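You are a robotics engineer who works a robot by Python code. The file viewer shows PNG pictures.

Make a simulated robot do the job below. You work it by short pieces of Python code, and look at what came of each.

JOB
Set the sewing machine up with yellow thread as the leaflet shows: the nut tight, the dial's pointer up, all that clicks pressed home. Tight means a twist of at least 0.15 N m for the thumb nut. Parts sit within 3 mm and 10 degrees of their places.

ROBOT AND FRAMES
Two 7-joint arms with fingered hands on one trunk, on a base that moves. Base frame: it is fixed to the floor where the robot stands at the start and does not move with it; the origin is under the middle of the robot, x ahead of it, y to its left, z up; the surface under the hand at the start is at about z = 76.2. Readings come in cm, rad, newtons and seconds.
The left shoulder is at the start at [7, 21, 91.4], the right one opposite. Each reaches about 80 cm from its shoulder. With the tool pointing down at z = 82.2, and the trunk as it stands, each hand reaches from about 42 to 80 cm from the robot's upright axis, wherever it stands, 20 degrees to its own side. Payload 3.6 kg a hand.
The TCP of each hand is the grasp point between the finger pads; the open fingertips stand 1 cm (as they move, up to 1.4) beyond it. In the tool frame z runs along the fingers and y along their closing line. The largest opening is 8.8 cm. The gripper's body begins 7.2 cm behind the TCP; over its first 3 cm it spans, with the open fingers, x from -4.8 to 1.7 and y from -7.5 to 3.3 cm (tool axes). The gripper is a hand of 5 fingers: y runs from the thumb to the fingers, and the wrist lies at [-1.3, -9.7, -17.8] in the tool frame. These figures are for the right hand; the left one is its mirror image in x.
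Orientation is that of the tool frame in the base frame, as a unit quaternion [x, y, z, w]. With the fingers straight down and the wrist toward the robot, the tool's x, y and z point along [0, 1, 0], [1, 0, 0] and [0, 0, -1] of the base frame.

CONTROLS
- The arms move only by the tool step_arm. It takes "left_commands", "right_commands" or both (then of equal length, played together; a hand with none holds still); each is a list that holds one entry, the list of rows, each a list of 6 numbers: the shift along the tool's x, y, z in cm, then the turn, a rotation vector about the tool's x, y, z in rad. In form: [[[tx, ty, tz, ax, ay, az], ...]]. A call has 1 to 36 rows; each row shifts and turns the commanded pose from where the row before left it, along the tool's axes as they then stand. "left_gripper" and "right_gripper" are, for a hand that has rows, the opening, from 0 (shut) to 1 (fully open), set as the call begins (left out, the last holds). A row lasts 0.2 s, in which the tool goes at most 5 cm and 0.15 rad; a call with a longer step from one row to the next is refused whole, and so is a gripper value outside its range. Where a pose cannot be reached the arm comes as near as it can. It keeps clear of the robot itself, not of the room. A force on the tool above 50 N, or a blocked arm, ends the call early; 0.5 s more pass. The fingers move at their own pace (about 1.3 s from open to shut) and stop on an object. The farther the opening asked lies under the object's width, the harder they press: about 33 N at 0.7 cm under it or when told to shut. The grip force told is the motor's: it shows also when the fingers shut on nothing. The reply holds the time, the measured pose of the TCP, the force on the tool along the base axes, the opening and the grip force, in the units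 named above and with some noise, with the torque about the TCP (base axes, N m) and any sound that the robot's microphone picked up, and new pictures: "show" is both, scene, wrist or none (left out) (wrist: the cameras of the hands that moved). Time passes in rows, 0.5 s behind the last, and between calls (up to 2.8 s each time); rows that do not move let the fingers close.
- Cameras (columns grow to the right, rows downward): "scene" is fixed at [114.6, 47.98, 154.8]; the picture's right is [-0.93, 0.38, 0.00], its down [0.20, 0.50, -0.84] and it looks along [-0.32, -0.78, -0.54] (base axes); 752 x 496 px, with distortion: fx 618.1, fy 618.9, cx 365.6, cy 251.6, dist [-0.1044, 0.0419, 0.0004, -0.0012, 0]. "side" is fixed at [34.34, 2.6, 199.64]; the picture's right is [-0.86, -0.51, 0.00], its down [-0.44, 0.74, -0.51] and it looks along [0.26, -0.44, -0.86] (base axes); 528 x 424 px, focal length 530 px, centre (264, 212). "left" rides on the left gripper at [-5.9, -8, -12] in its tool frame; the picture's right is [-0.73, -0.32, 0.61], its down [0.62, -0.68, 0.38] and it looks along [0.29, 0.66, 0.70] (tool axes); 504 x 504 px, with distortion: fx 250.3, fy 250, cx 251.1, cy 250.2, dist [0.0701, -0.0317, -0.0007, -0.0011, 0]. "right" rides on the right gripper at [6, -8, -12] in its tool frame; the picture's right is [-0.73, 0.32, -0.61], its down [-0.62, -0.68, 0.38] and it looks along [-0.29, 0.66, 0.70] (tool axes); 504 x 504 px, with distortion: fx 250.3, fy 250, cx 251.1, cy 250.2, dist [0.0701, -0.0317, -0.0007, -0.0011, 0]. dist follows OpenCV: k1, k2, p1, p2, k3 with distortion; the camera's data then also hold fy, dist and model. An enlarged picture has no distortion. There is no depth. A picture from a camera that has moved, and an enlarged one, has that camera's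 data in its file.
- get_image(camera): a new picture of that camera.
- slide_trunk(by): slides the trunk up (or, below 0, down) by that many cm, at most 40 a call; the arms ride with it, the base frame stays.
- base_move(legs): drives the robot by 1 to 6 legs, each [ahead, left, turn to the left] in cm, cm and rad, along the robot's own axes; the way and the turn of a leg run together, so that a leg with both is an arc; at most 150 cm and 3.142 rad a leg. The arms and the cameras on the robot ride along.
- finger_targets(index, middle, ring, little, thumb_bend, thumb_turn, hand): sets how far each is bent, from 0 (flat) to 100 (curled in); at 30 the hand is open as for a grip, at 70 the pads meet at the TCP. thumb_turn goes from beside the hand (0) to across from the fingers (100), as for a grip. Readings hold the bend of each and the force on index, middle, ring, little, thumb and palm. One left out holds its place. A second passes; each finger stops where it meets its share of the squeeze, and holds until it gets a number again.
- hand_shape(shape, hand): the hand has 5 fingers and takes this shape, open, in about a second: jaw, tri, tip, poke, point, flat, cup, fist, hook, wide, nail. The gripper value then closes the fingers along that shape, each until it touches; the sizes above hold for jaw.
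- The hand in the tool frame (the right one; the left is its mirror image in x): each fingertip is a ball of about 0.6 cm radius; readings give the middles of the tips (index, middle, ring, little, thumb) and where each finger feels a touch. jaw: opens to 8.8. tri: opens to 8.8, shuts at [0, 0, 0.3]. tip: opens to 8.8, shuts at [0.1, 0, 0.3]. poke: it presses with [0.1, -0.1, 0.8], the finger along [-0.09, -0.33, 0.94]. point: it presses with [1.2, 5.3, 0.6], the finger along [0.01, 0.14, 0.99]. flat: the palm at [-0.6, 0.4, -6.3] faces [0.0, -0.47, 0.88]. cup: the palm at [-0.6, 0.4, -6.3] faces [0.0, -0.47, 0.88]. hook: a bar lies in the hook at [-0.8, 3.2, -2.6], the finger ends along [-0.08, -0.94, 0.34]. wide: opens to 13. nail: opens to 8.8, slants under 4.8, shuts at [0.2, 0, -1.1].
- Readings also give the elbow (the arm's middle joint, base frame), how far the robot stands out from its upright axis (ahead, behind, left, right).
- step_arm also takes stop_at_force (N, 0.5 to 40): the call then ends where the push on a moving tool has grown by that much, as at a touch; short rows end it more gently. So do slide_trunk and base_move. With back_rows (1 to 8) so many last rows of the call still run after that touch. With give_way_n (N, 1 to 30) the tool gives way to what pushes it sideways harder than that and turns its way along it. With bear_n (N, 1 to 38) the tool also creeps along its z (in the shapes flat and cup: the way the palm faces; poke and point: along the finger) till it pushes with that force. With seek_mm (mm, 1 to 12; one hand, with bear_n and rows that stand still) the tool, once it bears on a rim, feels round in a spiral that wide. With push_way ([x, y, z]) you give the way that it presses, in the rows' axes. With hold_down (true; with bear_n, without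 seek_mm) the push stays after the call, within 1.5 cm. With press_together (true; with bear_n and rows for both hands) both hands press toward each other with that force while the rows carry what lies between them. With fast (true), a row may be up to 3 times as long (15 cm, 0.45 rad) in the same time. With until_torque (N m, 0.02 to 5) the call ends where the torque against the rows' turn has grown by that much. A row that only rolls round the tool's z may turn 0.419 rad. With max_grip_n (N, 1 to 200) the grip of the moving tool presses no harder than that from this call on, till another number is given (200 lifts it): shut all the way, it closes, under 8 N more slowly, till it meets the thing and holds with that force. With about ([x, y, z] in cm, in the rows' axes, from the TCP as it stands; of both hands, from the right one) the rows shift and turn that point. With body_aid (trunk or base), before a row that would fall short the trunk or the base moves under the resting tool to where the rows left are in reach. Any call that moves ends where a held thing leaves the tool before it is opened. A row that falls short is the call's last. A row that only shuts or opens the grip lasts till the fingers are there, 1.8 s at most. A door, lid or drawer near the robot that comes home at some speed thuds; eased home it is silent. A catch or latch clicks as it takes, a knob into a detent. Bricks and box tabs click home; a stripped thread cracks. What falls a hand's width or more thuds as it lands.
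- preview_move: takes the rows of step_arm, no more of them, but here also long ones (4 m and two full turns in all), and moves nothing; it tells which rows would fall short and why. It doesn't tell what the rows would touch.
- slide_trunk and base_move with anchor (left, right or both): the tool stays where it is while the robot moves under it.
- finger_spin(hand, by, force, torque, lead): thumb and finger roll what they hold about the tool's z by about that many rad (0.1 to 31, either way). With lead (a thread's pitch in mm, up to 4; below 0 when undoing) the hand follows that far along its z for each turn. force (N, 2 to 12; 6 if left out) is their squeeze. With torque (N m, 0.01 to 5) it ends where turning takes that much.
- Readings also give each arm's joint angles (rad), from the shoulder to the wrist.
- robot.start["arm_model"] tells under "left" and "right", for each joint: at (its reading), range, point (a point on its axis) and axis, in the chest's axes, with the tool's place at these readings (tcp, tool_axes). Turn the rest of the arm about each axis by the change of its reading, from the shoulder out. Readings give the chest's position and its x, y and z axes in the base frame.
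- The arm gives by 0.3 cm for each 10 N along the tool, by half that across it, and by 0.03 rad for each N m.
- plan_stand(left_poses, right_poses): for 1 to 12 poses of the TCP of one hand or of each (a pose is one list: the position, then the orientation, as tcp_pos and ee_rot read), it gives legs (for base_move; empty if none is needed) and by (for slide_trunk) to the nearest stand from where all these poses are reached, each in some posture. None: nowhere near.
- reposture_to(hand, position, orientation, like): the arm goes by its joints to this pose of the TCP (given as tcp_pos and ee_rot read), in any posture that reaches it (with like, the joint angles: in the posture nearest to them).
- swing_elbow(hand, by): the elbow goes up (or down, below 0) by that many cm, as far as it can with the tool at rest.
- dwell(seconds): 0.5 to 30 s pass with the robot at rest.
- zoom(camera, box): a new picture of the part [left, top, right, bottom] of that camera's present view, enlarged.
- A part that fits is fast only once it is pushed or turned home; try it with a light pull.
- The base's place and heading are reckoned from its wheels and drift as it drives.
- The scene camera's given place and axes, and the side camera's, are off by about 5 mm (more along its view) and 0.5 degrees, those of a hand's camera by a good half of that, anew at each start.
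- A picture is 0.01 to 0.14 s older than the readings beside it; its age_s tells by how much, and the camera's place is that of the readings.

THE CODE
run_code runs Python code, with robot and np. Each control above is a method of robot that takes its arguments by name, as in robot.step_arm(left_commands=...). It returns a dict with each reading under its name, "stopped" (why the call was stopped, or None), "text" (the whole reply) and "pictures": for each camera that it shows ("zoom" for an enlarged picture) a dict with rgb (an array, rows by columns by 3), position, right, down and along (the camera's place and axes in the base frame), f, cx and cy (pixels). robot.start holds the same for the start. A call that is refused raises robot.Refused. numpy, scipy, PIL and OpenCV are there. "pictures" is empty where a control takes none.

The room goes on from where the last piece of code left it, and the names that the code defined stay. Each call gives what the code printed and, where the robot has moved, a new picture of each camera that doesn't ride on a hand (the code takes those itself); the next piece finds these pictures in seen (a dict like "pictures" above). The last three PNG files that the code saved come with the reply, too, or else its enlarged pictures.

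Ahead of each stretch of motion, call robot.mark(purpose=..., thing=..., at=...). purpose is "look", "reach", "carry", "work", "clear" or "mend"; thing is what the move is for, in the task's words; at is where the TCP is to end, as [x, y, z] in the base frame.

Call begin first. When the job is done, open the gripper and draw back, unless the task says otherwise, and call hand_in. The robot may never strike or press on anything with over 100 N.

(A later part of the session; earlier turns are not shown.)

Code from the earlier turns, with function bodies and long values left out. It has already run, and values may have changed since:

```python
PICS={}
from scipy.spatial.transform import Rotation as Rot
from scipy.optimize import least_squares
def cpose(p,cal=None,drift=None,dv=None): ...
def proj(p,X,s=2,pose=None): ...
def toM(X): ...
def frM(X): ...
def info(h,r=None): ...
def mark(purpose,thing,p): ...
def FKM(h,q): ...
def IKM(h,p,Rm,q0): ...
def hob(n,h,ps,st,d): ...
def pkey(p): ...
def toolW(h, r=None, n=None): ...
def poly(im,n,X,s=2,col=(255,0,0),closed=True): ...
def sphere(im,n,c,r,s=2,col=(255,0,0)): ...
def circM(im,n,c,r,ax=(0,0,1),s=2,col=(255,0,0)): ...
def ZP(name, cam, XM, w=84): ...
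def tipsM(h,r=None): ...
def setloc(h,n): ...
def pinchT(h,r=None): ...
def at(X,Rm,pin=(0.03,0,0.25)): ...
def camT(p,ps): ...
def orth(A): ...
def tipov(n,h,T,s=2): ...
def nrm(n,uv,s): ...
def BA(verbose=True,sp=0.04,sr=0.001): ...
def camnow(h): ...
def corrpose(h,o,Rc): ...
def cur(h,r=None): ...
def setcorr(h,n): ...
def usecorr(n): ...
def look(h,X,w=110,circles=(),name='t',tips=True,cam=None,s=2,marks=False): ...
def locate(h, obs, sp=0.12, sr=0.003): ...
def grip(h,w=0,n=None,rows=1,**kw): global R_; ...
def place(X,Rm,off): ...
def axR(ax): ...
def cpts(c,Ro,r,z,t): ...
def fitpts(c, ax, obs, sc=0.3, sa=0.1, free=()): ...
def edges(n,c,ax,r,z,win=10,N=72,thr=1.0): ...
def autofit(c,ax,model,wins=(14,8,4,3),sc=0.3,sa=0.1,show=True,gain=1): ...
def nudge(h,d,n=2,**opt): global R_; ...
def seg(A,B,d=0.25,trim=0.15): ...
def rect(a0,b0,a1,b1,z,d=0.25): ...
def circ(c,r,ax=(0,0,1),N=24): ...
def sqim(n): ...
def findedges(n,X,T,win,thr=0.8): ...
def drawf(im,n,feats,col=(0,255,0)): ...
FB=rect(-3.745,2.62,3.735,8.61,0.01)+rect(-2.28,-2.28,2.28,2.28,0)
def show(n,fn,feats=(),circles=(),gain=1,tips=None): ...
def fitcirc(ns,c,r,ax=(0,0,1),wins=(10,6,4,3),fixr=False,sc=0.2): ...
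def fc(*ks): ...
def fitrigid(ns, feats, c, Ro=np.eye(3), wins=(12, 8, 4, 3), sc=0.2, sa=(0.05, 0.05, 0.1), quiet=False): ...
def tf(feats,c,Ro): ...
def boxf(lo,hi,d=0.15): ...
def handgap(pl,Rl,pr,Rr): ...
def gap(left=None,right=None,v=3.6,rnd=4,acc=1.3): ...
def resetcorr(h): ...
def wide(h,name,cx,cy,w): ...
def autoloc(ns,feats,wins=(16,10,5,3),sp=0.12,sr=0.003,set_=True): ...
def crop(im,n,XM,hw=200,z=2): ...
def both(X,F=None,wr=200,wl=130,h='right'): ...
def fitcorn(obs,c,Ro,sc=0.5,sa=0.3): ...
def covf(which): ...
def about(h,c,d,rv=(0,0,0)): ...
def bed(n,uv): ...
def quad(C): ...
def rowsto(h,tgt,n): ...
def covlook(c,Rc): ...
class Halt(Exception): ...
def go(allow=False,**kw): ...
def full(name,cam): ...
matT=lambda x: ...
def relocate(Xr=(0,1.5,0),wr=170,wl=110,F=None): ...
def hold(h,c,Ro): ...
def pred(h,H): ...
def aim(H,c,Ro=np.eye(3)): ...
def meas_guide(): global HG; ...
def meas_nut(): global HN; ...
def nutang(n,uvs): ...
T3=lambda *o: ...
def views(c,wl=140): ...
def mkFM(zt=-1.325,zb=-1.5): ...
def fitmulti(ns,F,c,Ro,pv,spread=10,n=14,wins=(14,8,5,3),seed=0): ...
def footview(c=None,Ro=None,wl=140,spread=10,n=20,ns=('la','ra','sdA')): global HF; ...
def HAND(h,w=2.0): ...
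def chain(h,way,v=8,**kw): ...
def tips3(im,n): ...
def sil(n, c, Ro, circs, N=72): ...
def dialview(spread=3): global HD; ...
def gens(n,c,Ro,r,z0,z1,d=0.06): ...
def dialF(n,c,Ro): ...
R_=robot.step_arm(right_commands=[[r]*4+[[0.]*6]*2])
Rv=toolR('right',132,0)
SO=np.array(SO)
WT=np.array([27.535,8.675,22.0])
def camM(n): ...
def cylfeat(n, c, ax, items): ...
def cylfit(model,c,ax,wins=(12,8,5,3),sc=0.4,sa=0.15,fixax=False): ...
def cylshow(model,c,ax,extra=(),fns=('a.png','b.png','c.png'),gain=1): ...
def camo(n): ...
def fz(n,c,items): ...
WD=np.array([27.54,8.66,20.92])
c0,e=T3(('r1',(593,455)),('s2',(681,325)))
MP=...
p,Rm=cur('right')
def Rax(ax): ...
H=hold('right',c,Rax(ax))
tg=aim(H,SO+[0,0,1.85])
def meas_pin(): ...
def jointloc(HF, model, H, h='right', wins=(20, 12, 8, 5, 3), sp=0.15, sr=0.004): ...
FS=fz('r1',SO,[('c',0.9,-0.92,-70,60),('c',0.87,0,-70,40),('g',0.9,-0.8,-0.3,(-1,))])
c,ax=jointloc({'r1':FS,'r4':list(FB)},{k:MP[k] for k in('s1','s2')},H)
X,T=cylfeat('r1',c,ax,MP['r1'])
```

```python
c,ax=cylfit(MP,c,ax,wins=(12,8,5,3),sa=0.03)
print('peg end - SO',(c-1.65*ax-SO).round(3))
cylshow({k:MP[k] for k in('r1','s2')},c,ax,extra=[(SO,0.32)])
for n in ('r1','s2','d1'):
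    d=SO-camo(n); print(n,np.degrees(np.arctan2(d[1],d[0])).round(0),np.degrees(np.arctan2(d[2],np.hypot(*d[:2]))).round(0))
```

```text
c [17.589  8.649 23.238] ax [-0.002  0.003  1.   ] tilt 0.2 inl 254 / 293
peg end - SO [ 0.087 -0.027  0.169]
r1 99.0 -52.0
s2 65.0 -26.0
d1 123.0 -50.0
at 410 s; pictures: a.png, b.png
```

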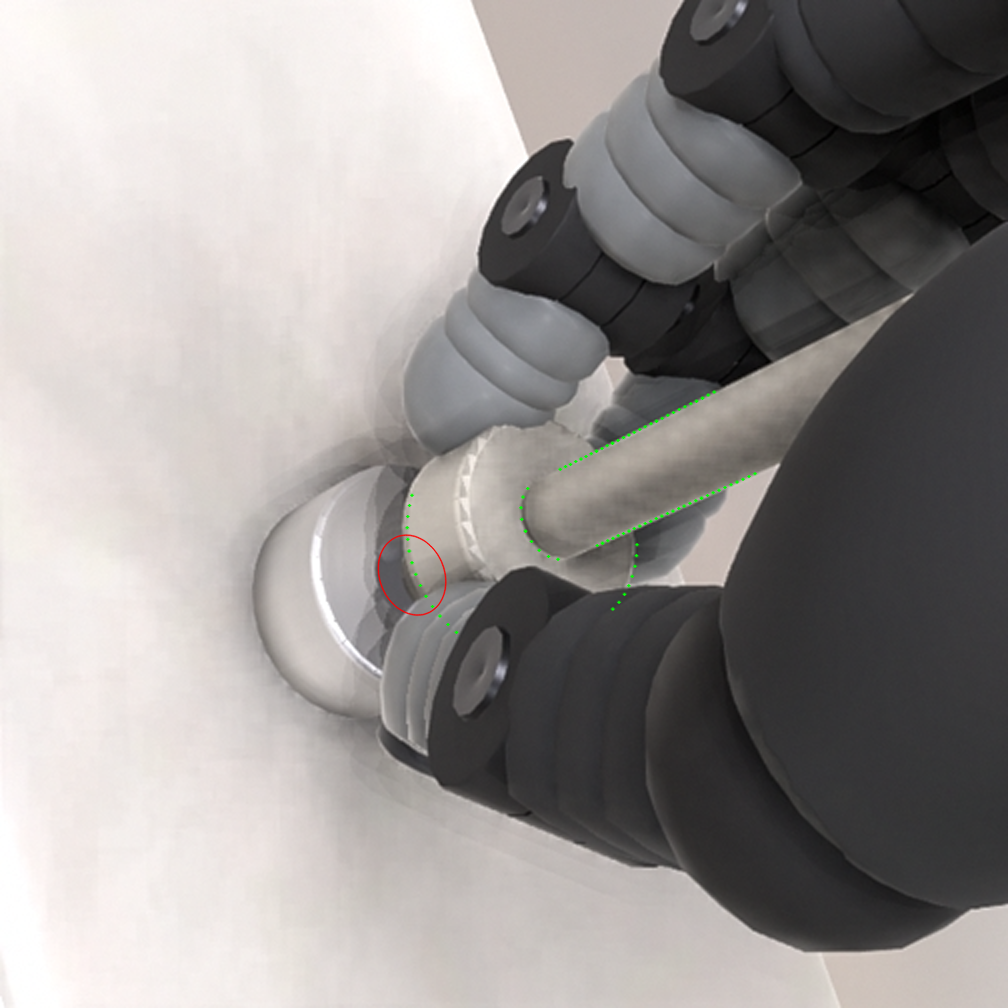

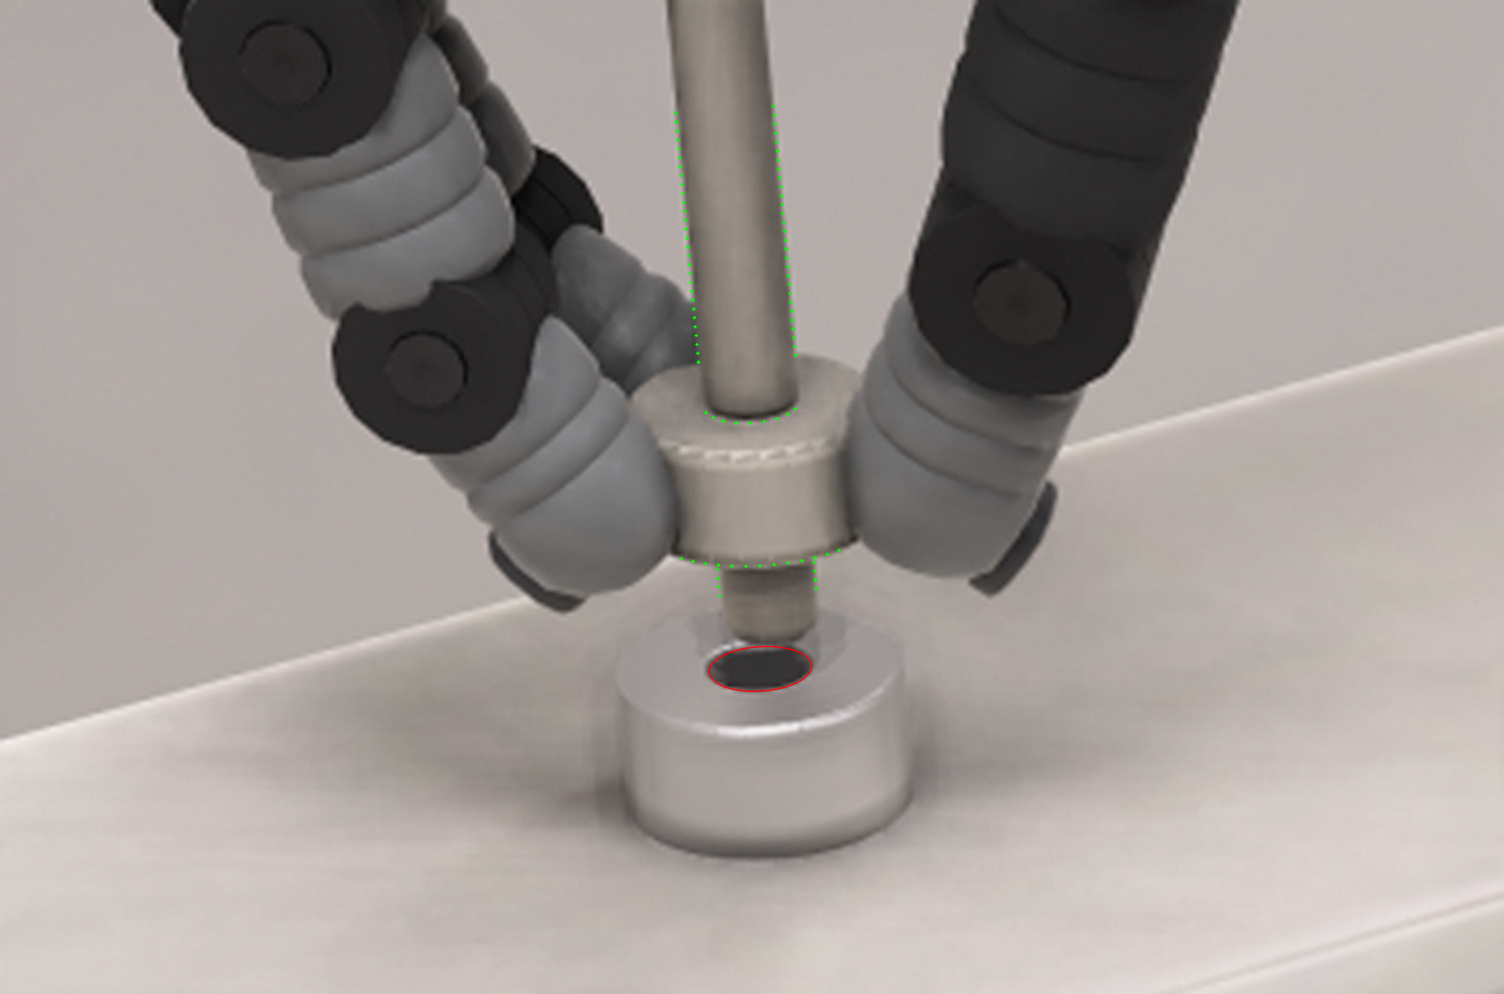

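```python
H=hold('right',c,Rax(ax))
p,Rm=cur('right')
def rowsM(h,ds):
    p,Rm=cur(h); return [list(Rm.T@np.array(d,float))+[0,0,0] for d in ds]
def push(h,ds,**opt):
    global R_
    R_=robot.step_arm(**{h+'_commands':[rowsM(h,ds)]},**opt); info(h); return R_
mark('work','spool pin',p+[-0.08,0.04,-1.05])
push('right',[[-0.08,0.04,0]]+[[0,0,-0.15]]*8,stop_at_force=5)
print('pin top of collar',pred('right',H)[0]-SO)
ZP('s2','scene',SO+[0,0,1.2],50); show('s2','a.png',circles=[(SO,0.9)])
n=ZP('r1','right',SO+[0,0,1.2],120); usecorr(n); show('r1','b.png')
```

```text
right M [17.54  8.42 22.93] F [-1.3  0.6  0.1] w 0.87 grip 12.0 ff [8.1, 7.1, 0.1, 0.1, 11.0, 0.0] q [ 1.55  0.38 -1.53  1.32  1.4  -0.94  0.23]
   tips [0.73, 1.13, 0.31] [-0.16, -1.02, 0.18] stopped stopped in row 7 (right hand): the force on the tool changed by as much as was asked; the commanded pose now lies on the row's line, as far along as the tool got {'right_touch': [[0.49, 0.85, 0.32], [-0.6, 0.79, 0.38], None, None, [-0.1, -0.6, 0.21]], "right joints allow a turn about the tool's z of": [1.745, -0.873], 'stopped in row 7 (right hand)': "the force on the tool changed by as much as was asked; the commanded pose now lies on the row's line, as far along as the tool got"}
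pin top of collar [-0.10707904  0.09207331  1.49848885]
at 412 s; pictures: scene, side, a.png, b.png
```

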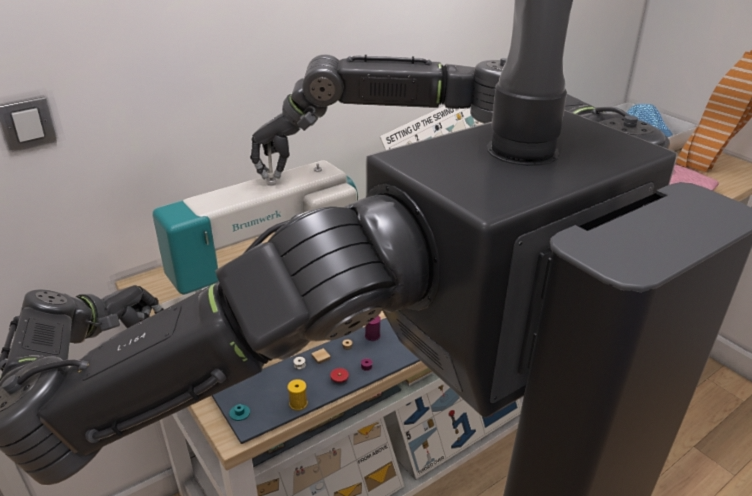

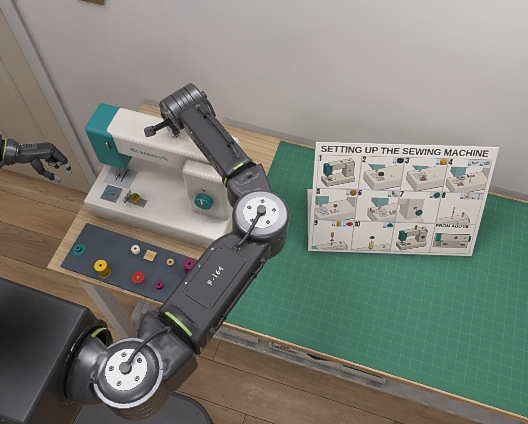

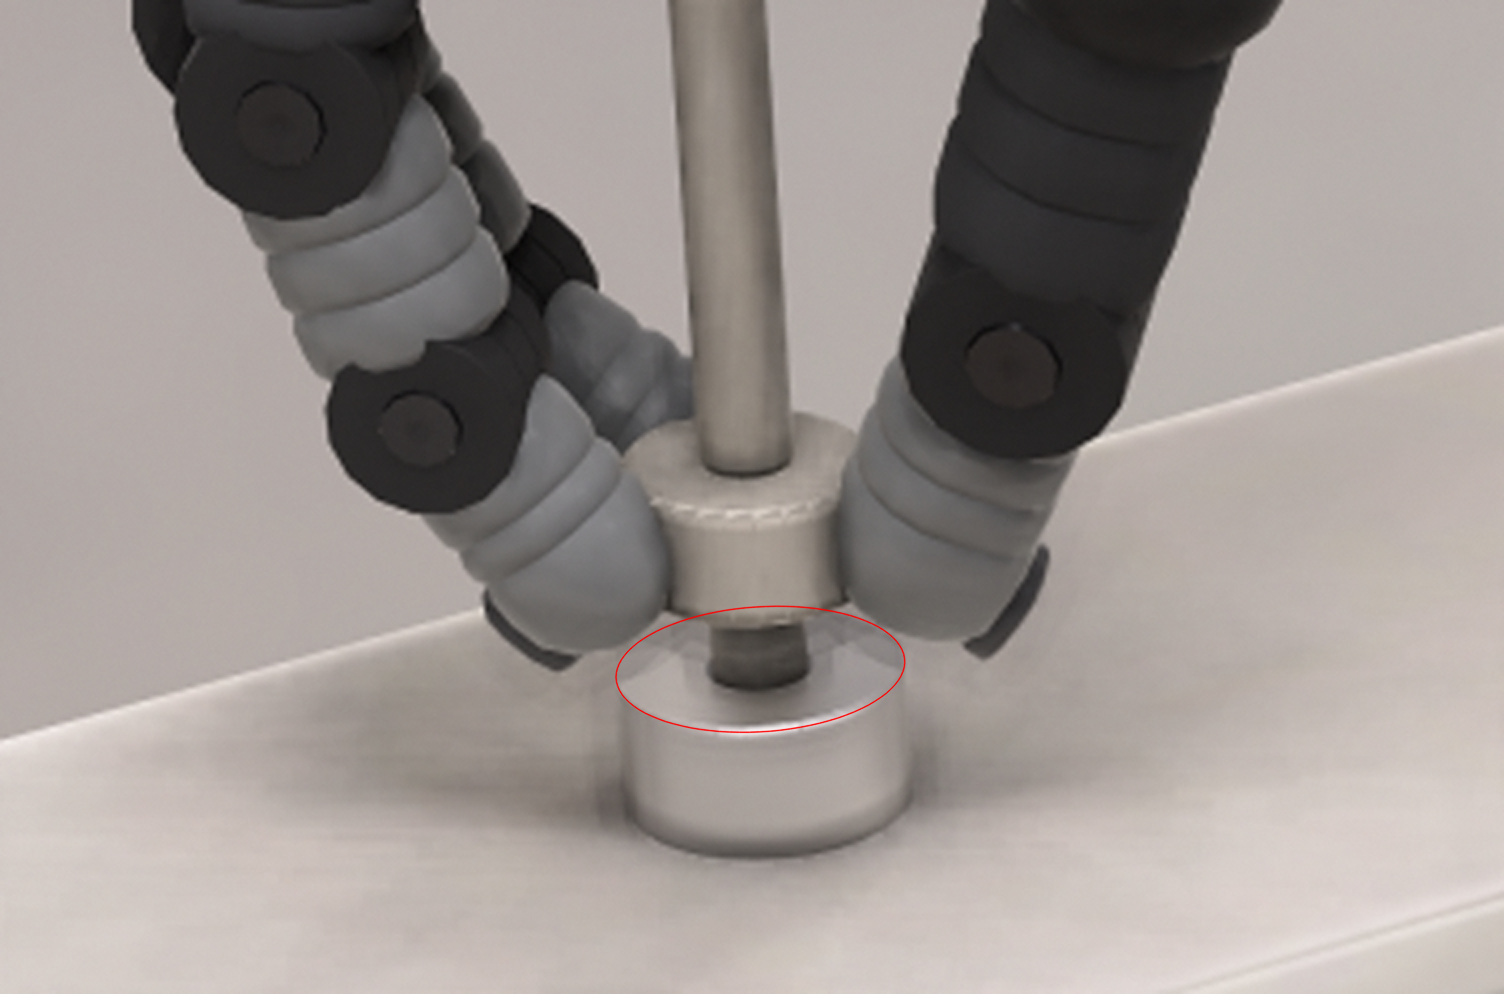

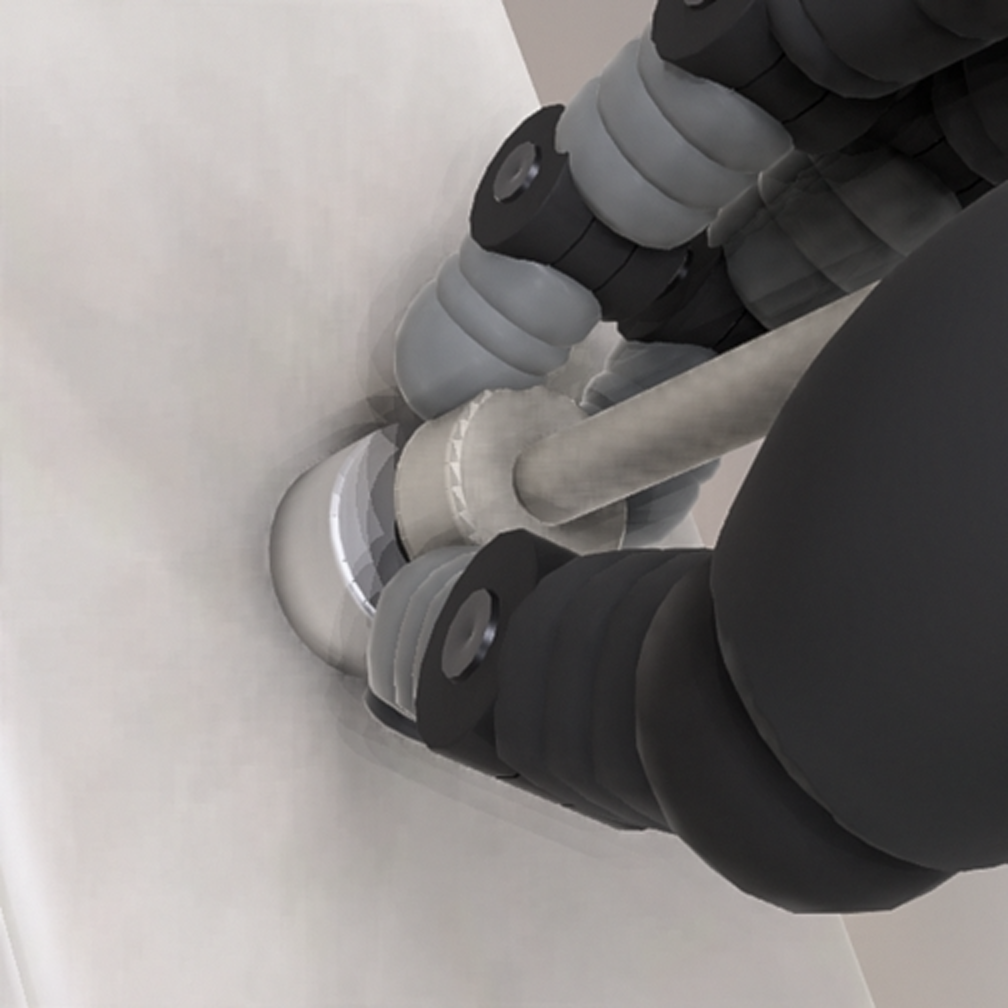

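```python
n=ZP('r4','right',[0,3,0],90); usecorr(n); ZP('s1','scene',SO+[0,0,3.0],100)
FS=fz('r1',SO,[('c',0.9,-0.92,-70,50),('c',0.87,0,-70,30),('g',0.9,-0.8,-0.3,(-1,))])
c,ax=jointloc({'r1':FS,'r4':list(FB)},{k:MP[k] for k in('s1','s2')},H,wins=(25,16,10,5,3))
c,ax=cylfit(MP,c,ax,wins=(12,8,5,3),sa=0.03)
print('peg end - SO',(c-1.65*ax-SO).round(3))
X,T=cylfeat('r1',c,ax,MP['r1']); show('r1','a.png',feats=FS+list(zip(c+X,T)),circles=[(SO,0.32)])
ZP('s3','scene',SO+[0,0,0.4],24); cylshow({'s3':MP['s2']},c,ax,fns=['b.png'],extra=[(SO,0.32)],gain=1.3)
print(R_['text'])
```

```text
inl 165 / 227 corr right tcp shift [ 0.163 -0.121 -0.051] total [-0.02 -0.22  0.01] [ 0.25  0.07 -0.05]
held at [17.559  8.641 22.868] ax [-0.     0.001  1.   ]
c [17.534  8.668 22.847] ax [ 0.021 -0.002  1.   ] tilt 1.2 inl 247 / 278
peg end - SO [-0.005  0.    -0.222]
clock: 411.8
left_tcp_pos: [116.13, -36.4, 89.95]
left_ee_rot: [0.928, -0.256, -0.254, 0.097]
left_wrist_force: [-0.2, -0.1, 0.3]
left_moment: [-0.02, 0.01, 0.0]
left_width: 1.8
left_finger_force: 0.0
left_shape: tip
left_bend: [61.0, 93.0, 95.0, 96.0, 61.0, 100.0]
left_finger forces: [0.1, 0.1, 0.0, 0.0, 0.0, 0.1]
left_fingertips: [[-0.11, 1.56, 0.35], [0.71, -0.31, -4.02], [2.21, -0.64, -4.71], [3.05, -0.68, -5.18], [0.02, -1.56, 0.23]]
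left_joint angles: [0.569, 1.033, -0.798, 1.365, 2.243, -0.88, -0.935]
left_elbow: [127.07, 0.1, 109.62]
right_tcp_pos: [91.35, -53.07, 105.76]
right_ee_rot: [0.886, 0.463, 0.008, 0.009]
right_wrist_force: [1.4, -0.3, 0.1]
right_moment: [0.01, -0.03, 0.02]
right_width: 0.87
right_finger_force: 12.0
right_shape: tri
right_bend: [66.0, 67.0, 100.0, 100.0, 67.0, 100.0]
right_finger forces: [8.1, 7.1, 0.1, 0.1, 11.0, 0.0]
right_fingertips: [[0.73, 1.13, 0.31], [-0.87, 1.03, 0.31], [-2.1, -0.3, -5.47], [-3.18, -0.46, -5.94], [-0.16, -1.02, 0.18]]
right_touch: [[0.49, 0.85, 0.32], [-0.6, 0.79, 0.38], -, -, [-0.1, -0.6, 0.21]]
right_joint angles: [1.548, 0.377, -1.527, 1.318, 1.405, -0.937, 0.23]
right_elbow: [57.03, -33.18, 122.59]
right joints allow a turn about the tool's z of: [1.745, -0.873]
trunk travel left (down, up): [-76.8, 17.2]
robot x, y, heading: [78.15, 8.6, -1.365]
stands out: [67.8, 26.7, 53.6, 36.2]
chest position: [78.33, 8.21, 123.19]
chest axes: [[0.2076, -0.9782, -0.0031], [0.9782, 0.2076, -0.0013], [0.0019, -0.0028, 1.0]]
stopped in row 7 (right hand): the force on the tool changed by as much as was asked; the commanded pose now lies on the row's line, as far along as the tool got
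at 412 s; pictures: a.png, b.png
```

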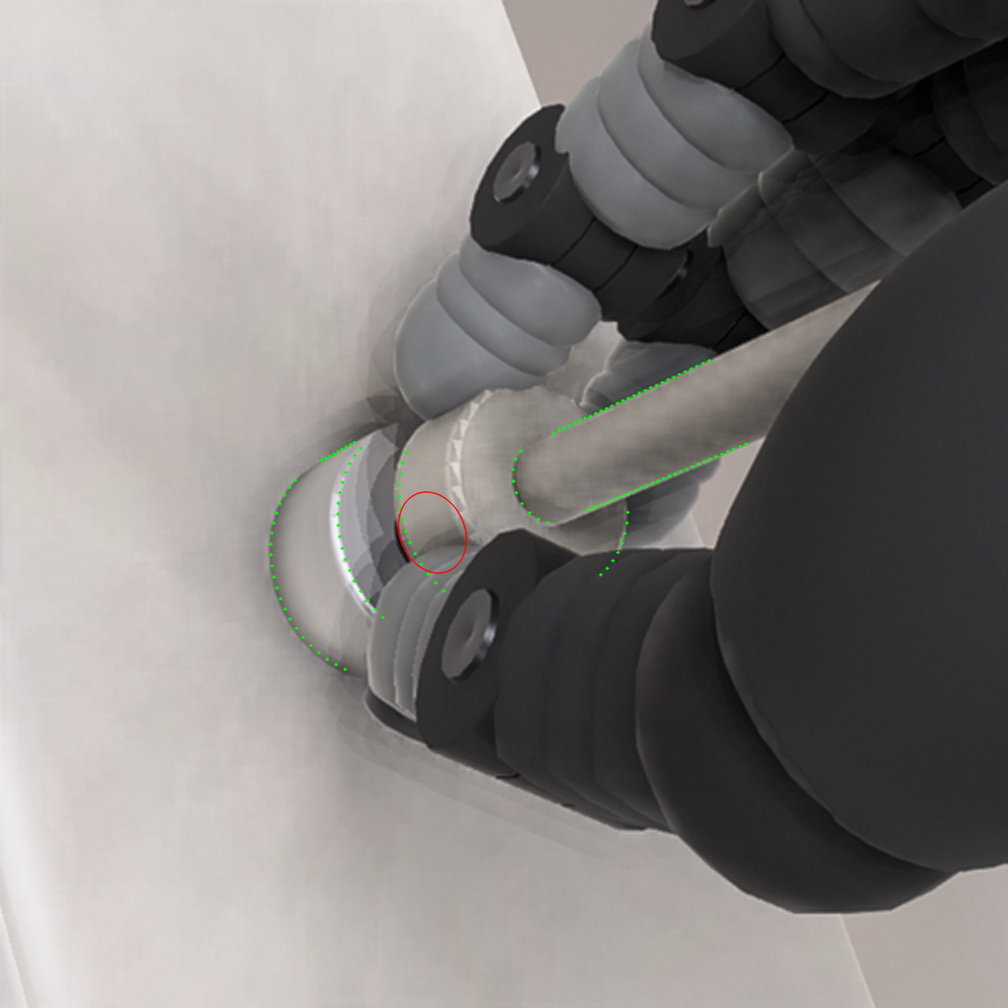

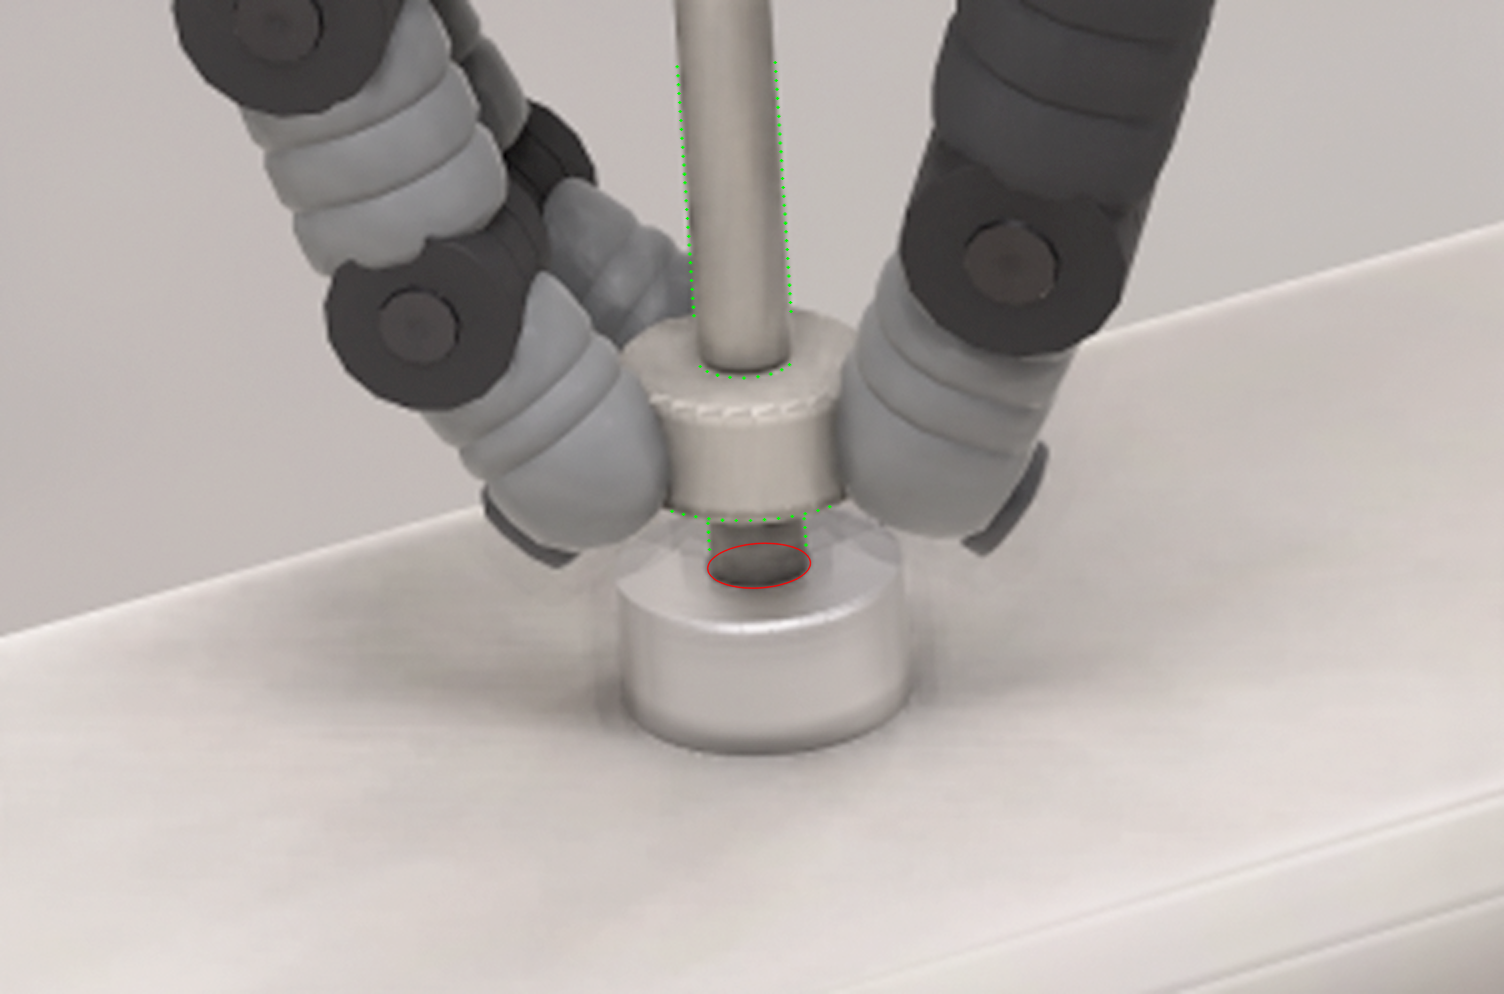

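```python
H=hold('right',c,Rax(ax))
p,Rm=cur('right'); mark('work','spool pin',p+[-0.04,0,-0.65])
push('right',[[-0.04,0,0]]+[[0,0,-0.15]]*9,stop_at_force=15,max_grip_n=20,right_gripper=0.0)
print('pin top of collar',pred('right',H)[0]-SO, R_['right_touch'])
ZP('s2','scene',SO+[0,0,1.2],50); show('s2','a.png',circles=[(SO,0.9)])
n=ZP('r1','right',SO+[0,0,1.2],120); usecorr(n); show('r1','b.png')
```

```text
right M [17.59  8.35 22.51] F [ 1.8 -0.9  4.3] w 0.72 grip 20.0 ff [11.5, 7.7, 0.0, 0.1, 20.2, 0.0] q [ 1.54  0.37 -1.52  1.31  1.4  -0.94  0.22]
   tips [0.73, 0.81, 0.32] [-0.11, -0.92, 0.23] stopped stopped in row 10 (right hand): the force on the tool changed by as much as was asked; the commanded pose now lies on the row's line, as far along as the tool got {'right_touch': [[0.64, 0.8, 0.3], [-0.73, 0.7, 0.15], None, None, [-0.07, -0.57, 0.09]], "right joints allow a turn about the tool's z of": [1.745, -0.873], 'stopped in row 10 (right hand)': "the force on the tool changed by as much as was asked; the commanded pose now lies on the row's line, as far along as the tool got"}
pin top of collar [-0.08493312  0.04975552  1.06297991] [[0.64, 0.8, 0.3], [-0.73, 0.7, 0.15], None, None, [-0.07, -0.57, 0.09]]
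at 414 s; pictures: scene, side, a.png, b.png
```

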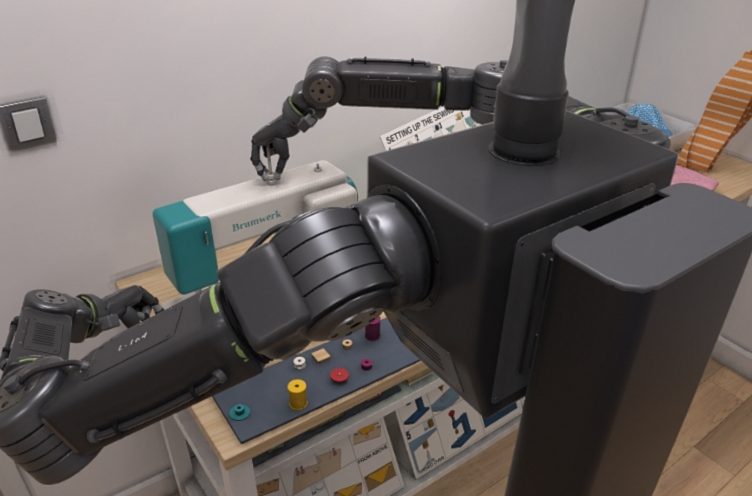

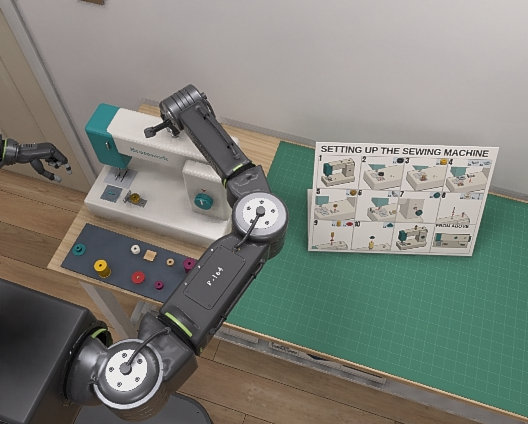

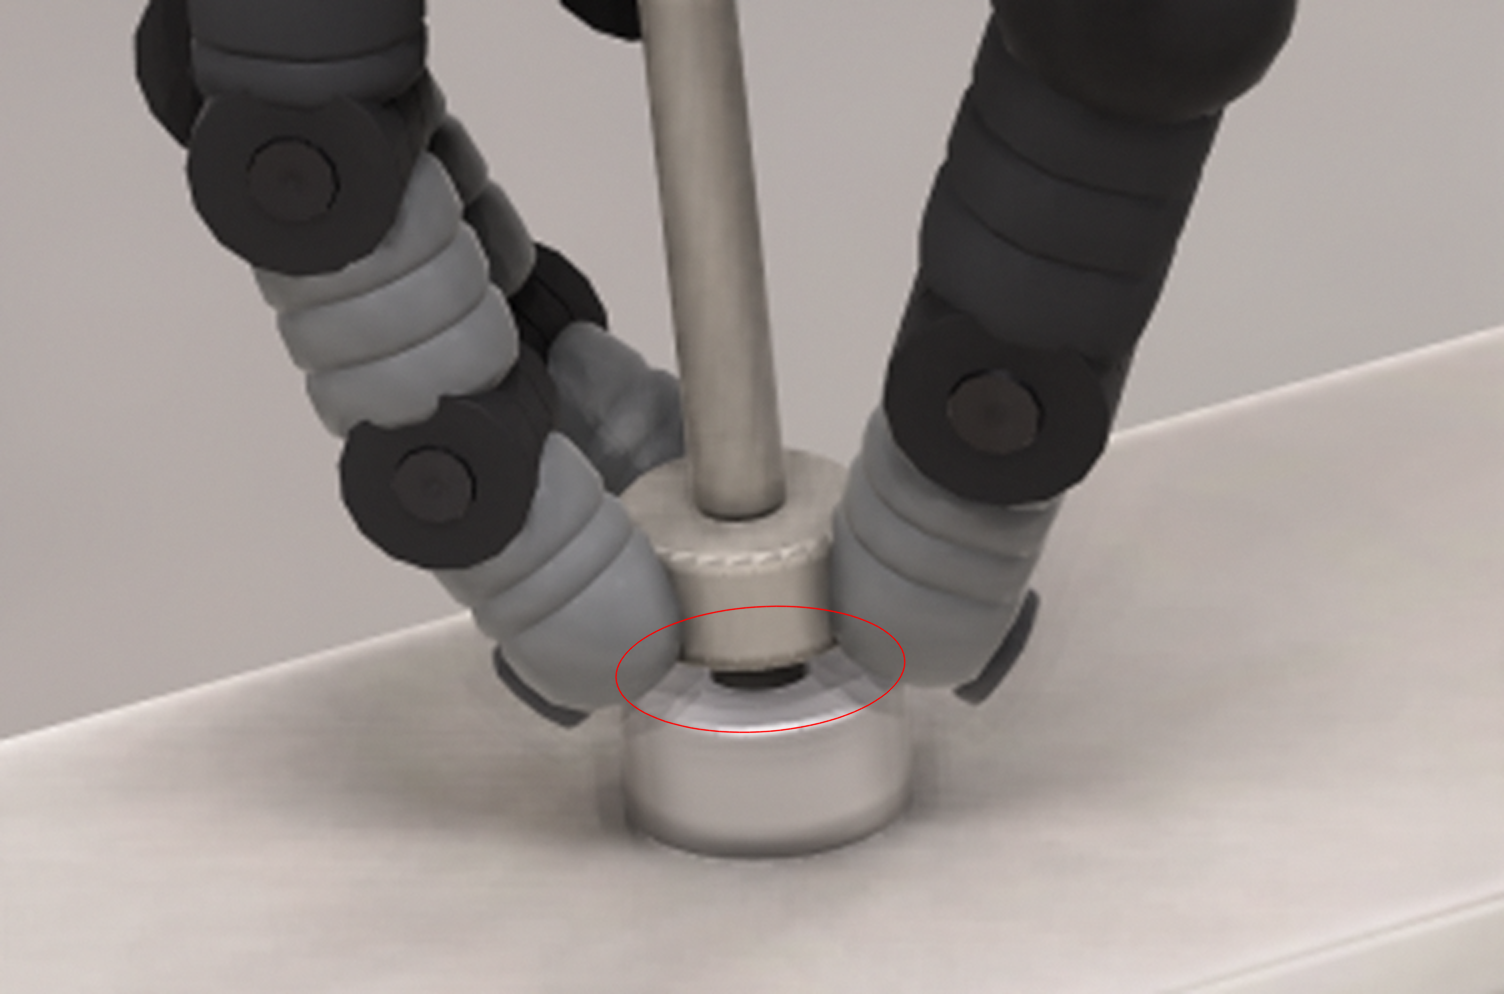

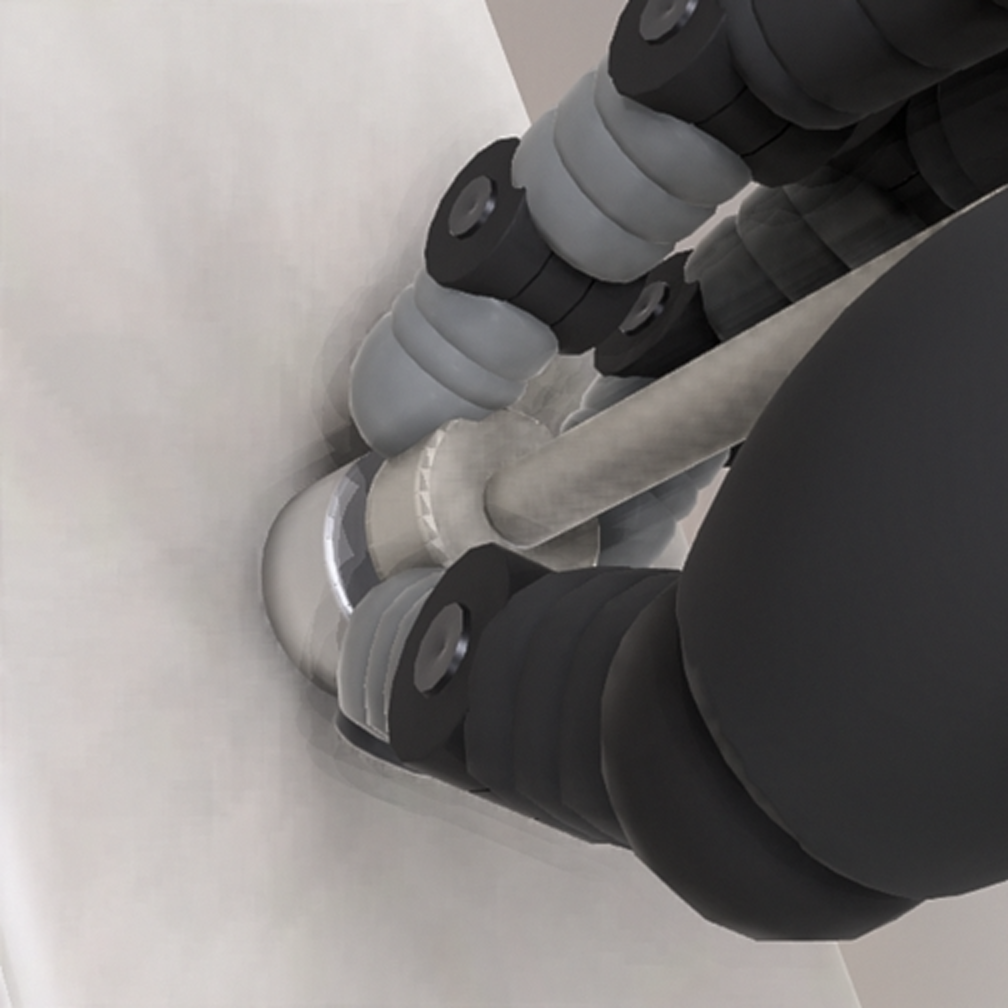

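```python
n=ZP('r4','right',[0,3,0],90); usecorr(n); ZP('s1','scene',SO+[0,0,3.0],100); n=ZP('r3','right',WT,80); usecorr(n)
FS=fz('r1',SO,[('c',0.9,-0.92,-70,50),('c',0.87,0,-70,20),('g',0.9,-0.8,-0.3,(-1,))])
FW=fz('r3',WD,[('c',0.78,-0.37,-70,70),('c',0.76,0,-130,130),('g',0.26,0.3,0.85)])
autoloc(['r1'],FS,wins=(25,16,8,4)); 
for n in('r3','r4'): usecorr(n)
autoloc(['r1','r4'],FS+list(FB),wins=(10,6,3))
c0,e=T3(('r1',(517,503)),('s2',(738,500))); print(c0,e)
c,ax=cylfit(MP,c0,[-0.03,0,1],wins=(16,12,8,5,3),sa=0.05)
print('peg end - SO',(c-1.65*ax-SO).round(3))
X,T=cylfeat('r1',c,ax,MP['r1']); show('r1','a.png',feats=FS+list(zip(c+X,T)),circles=[(SO,0.32)])
cylshow({'s1':MP['s1']},c,ax,fns=['b.png'],extra=[(SO,0.32)],gain=1.6)
p,Rm=cur('right'); print(Rm.T@(c-p),Rm.T@ax,[ (p+Rm@np.array(R_['right_fingertips'][i])-SO).round(2) for i in (0,1,4)]); print(R_['right_moment'])
```

```text
right located: inliers 33 / 43 of 47; corr right tcp shift [ 0.     0.092 -0.143] total [-0.02 -0.12 -0.13] [ 0.13  0.01 -0.02]
right located: inliers 93 / 111 of 223; corr right tcp shift [-0.     0.02  -0.017] total [-0.02 -0.1  -0.15] [-0.1   0.11 -0.07]
[17.436  8.629 22.616] [0. 0.]
c [17.453  8.651 22.556] ax [-0.02  -0.007  1.   ] tilt 1.2 inl 276 / 293
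peg end - SO [-0.019 -0.008 -0.513]
[-0.02205712  0.23572446 -0.19779906] [ 0.02876803  0.03377382 -0.99901538] [array([-1.01, -0.09,  0.64]), array([0.12, 1.  , 0.79]), array([ 0.78, -0.81,  0.68])]
[-0.02, 0.03, 0.01]
at 414 s; pictures: a.png, b.png
```

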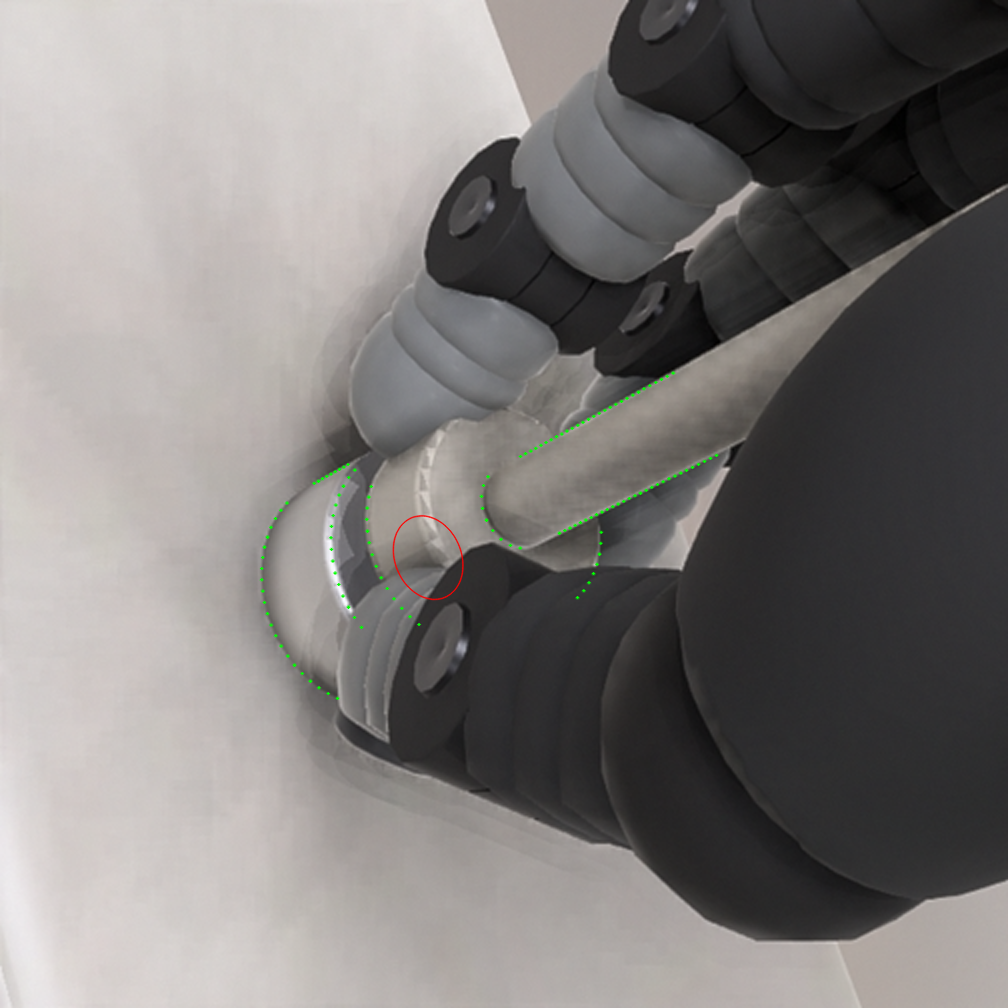

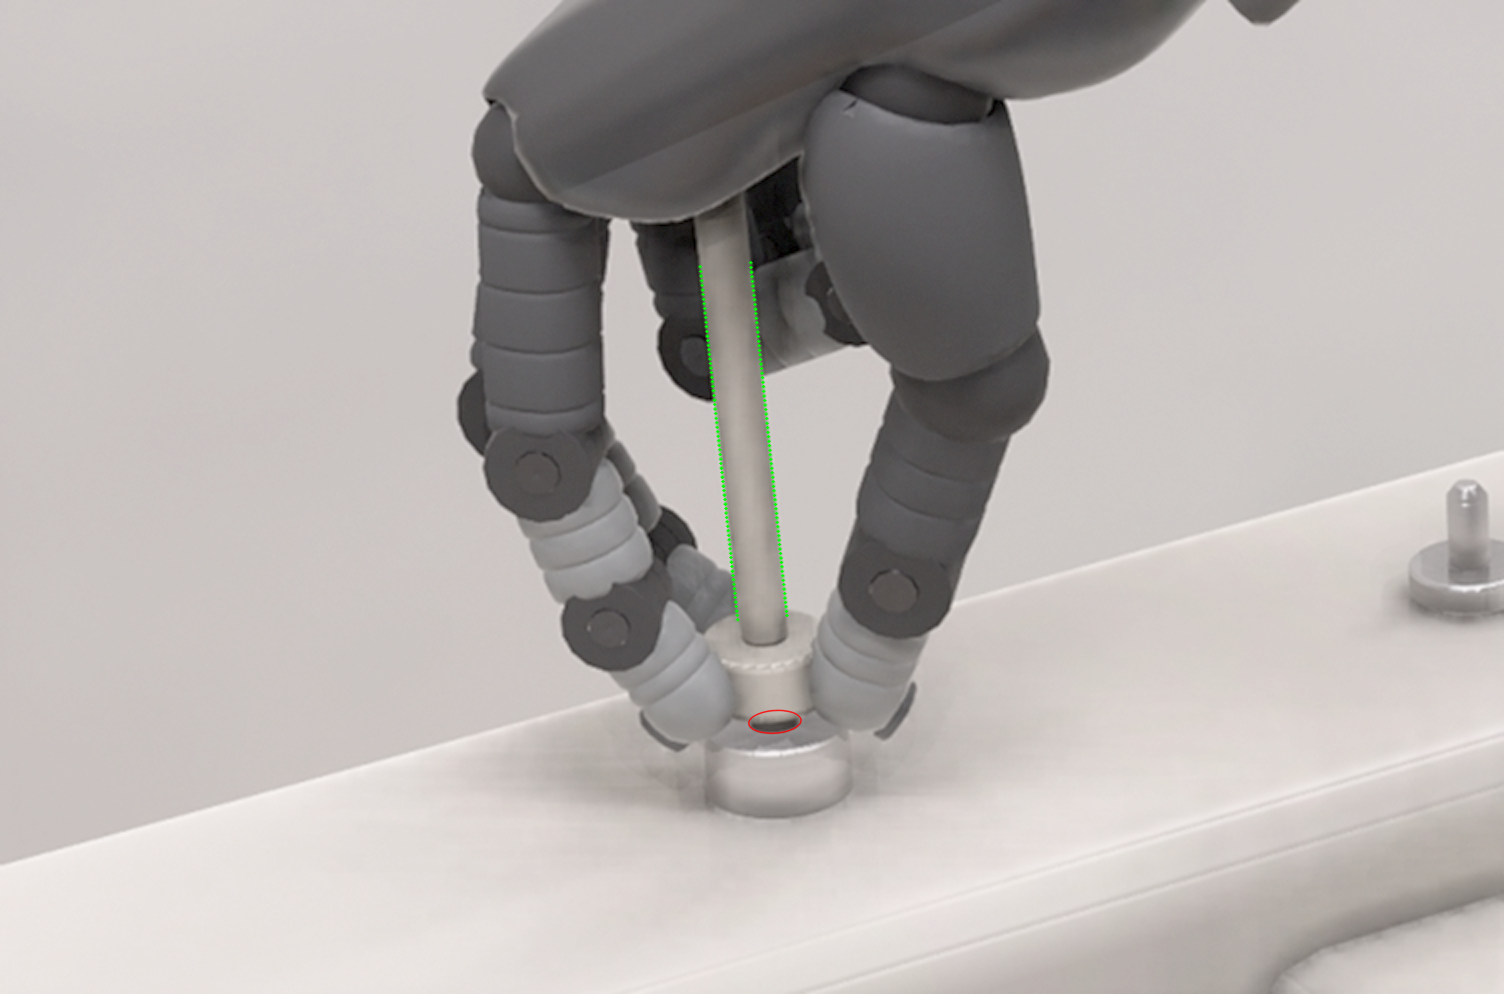

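```python
tg=at(np.array([SO[0],SO[1],c[2]+0.62]),Rv,(-0.04,0.15,0.28))
print(tg[0],cur('right')[0])
mark('work','spool pin',tg[0])
rows=[[0.]*6]+rowsto('right',tg,2)
R_=robot.step_arm(right_commands=[rows],right_gripper=1.9/8.8); info('right')
ZP('s2','scene',SO+[0,0,1.2],50); show('s2','a.png',circles=[(SO,0.9)])
grip('right',0,n=15,rows=1)
print(R_['right_fingertips'])
ZP('s3','scene',SO+[0,0,1.2],50); show('s3','b.png',circles=[(SO,0.9)])
n=ZP('r1','right',SO+[0,0,1.2],120); usecorr(n); show('r1','c.png')
```

```text
[17.57488091  8.53196325 23.45570254] [17.59041109  8.46416193 22.35215854]
right M [17.57  8.4  23.16] F [-0.6 -0.8  1. ] w 1.8 grip 0.1 ff [0.0, 0.1, 0.0, 0.0, 0.1, 0.1] q [ 1.56  0.36 -1.52  1.29  1.41 -0.98  0.23]
   tips [0.7, 1.5, 0.34] [0.09, -1.66, 0.26] stopped None {"right joints allow a turn about the tool's z of": [1.745, -0.873]}
right M [17.6   8.47 23.44] F [-0.8 -0.1  2.5] w 0.34 grip 6.7 ff [2.4, 3.8, 0.0, 0.0, 5.1, 0.0] q [ 1.56  0.35 -1.52  1.29  1.41 -0.98  0.22]
   tips [0.83, 0.5, 0.27] [0.07, -0.71, 0.19] stopped None {'left_mean force': [0.11, 0.0, -0.23], 'right_mean force': [0.42, -0.26, 1.1], 'right_touch': [[0.46, 0.61, 0.91], [-0.4, 0.77, 0.91], None, None, [0.02, -0.48, 0.36]], "right joints allow a turn about the tool's z of": [1.745, -0.873]}
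[[0.83, 0.5, 0.27], [-0.78, 1.04, 0.29], [-2.06, -0.61, -4.85], [-3.08, -0.67, -5.31], [0.07, -0.71, 0.19]]
at 418 s; pictures: scene, side, a.png, b.png, c.png
```

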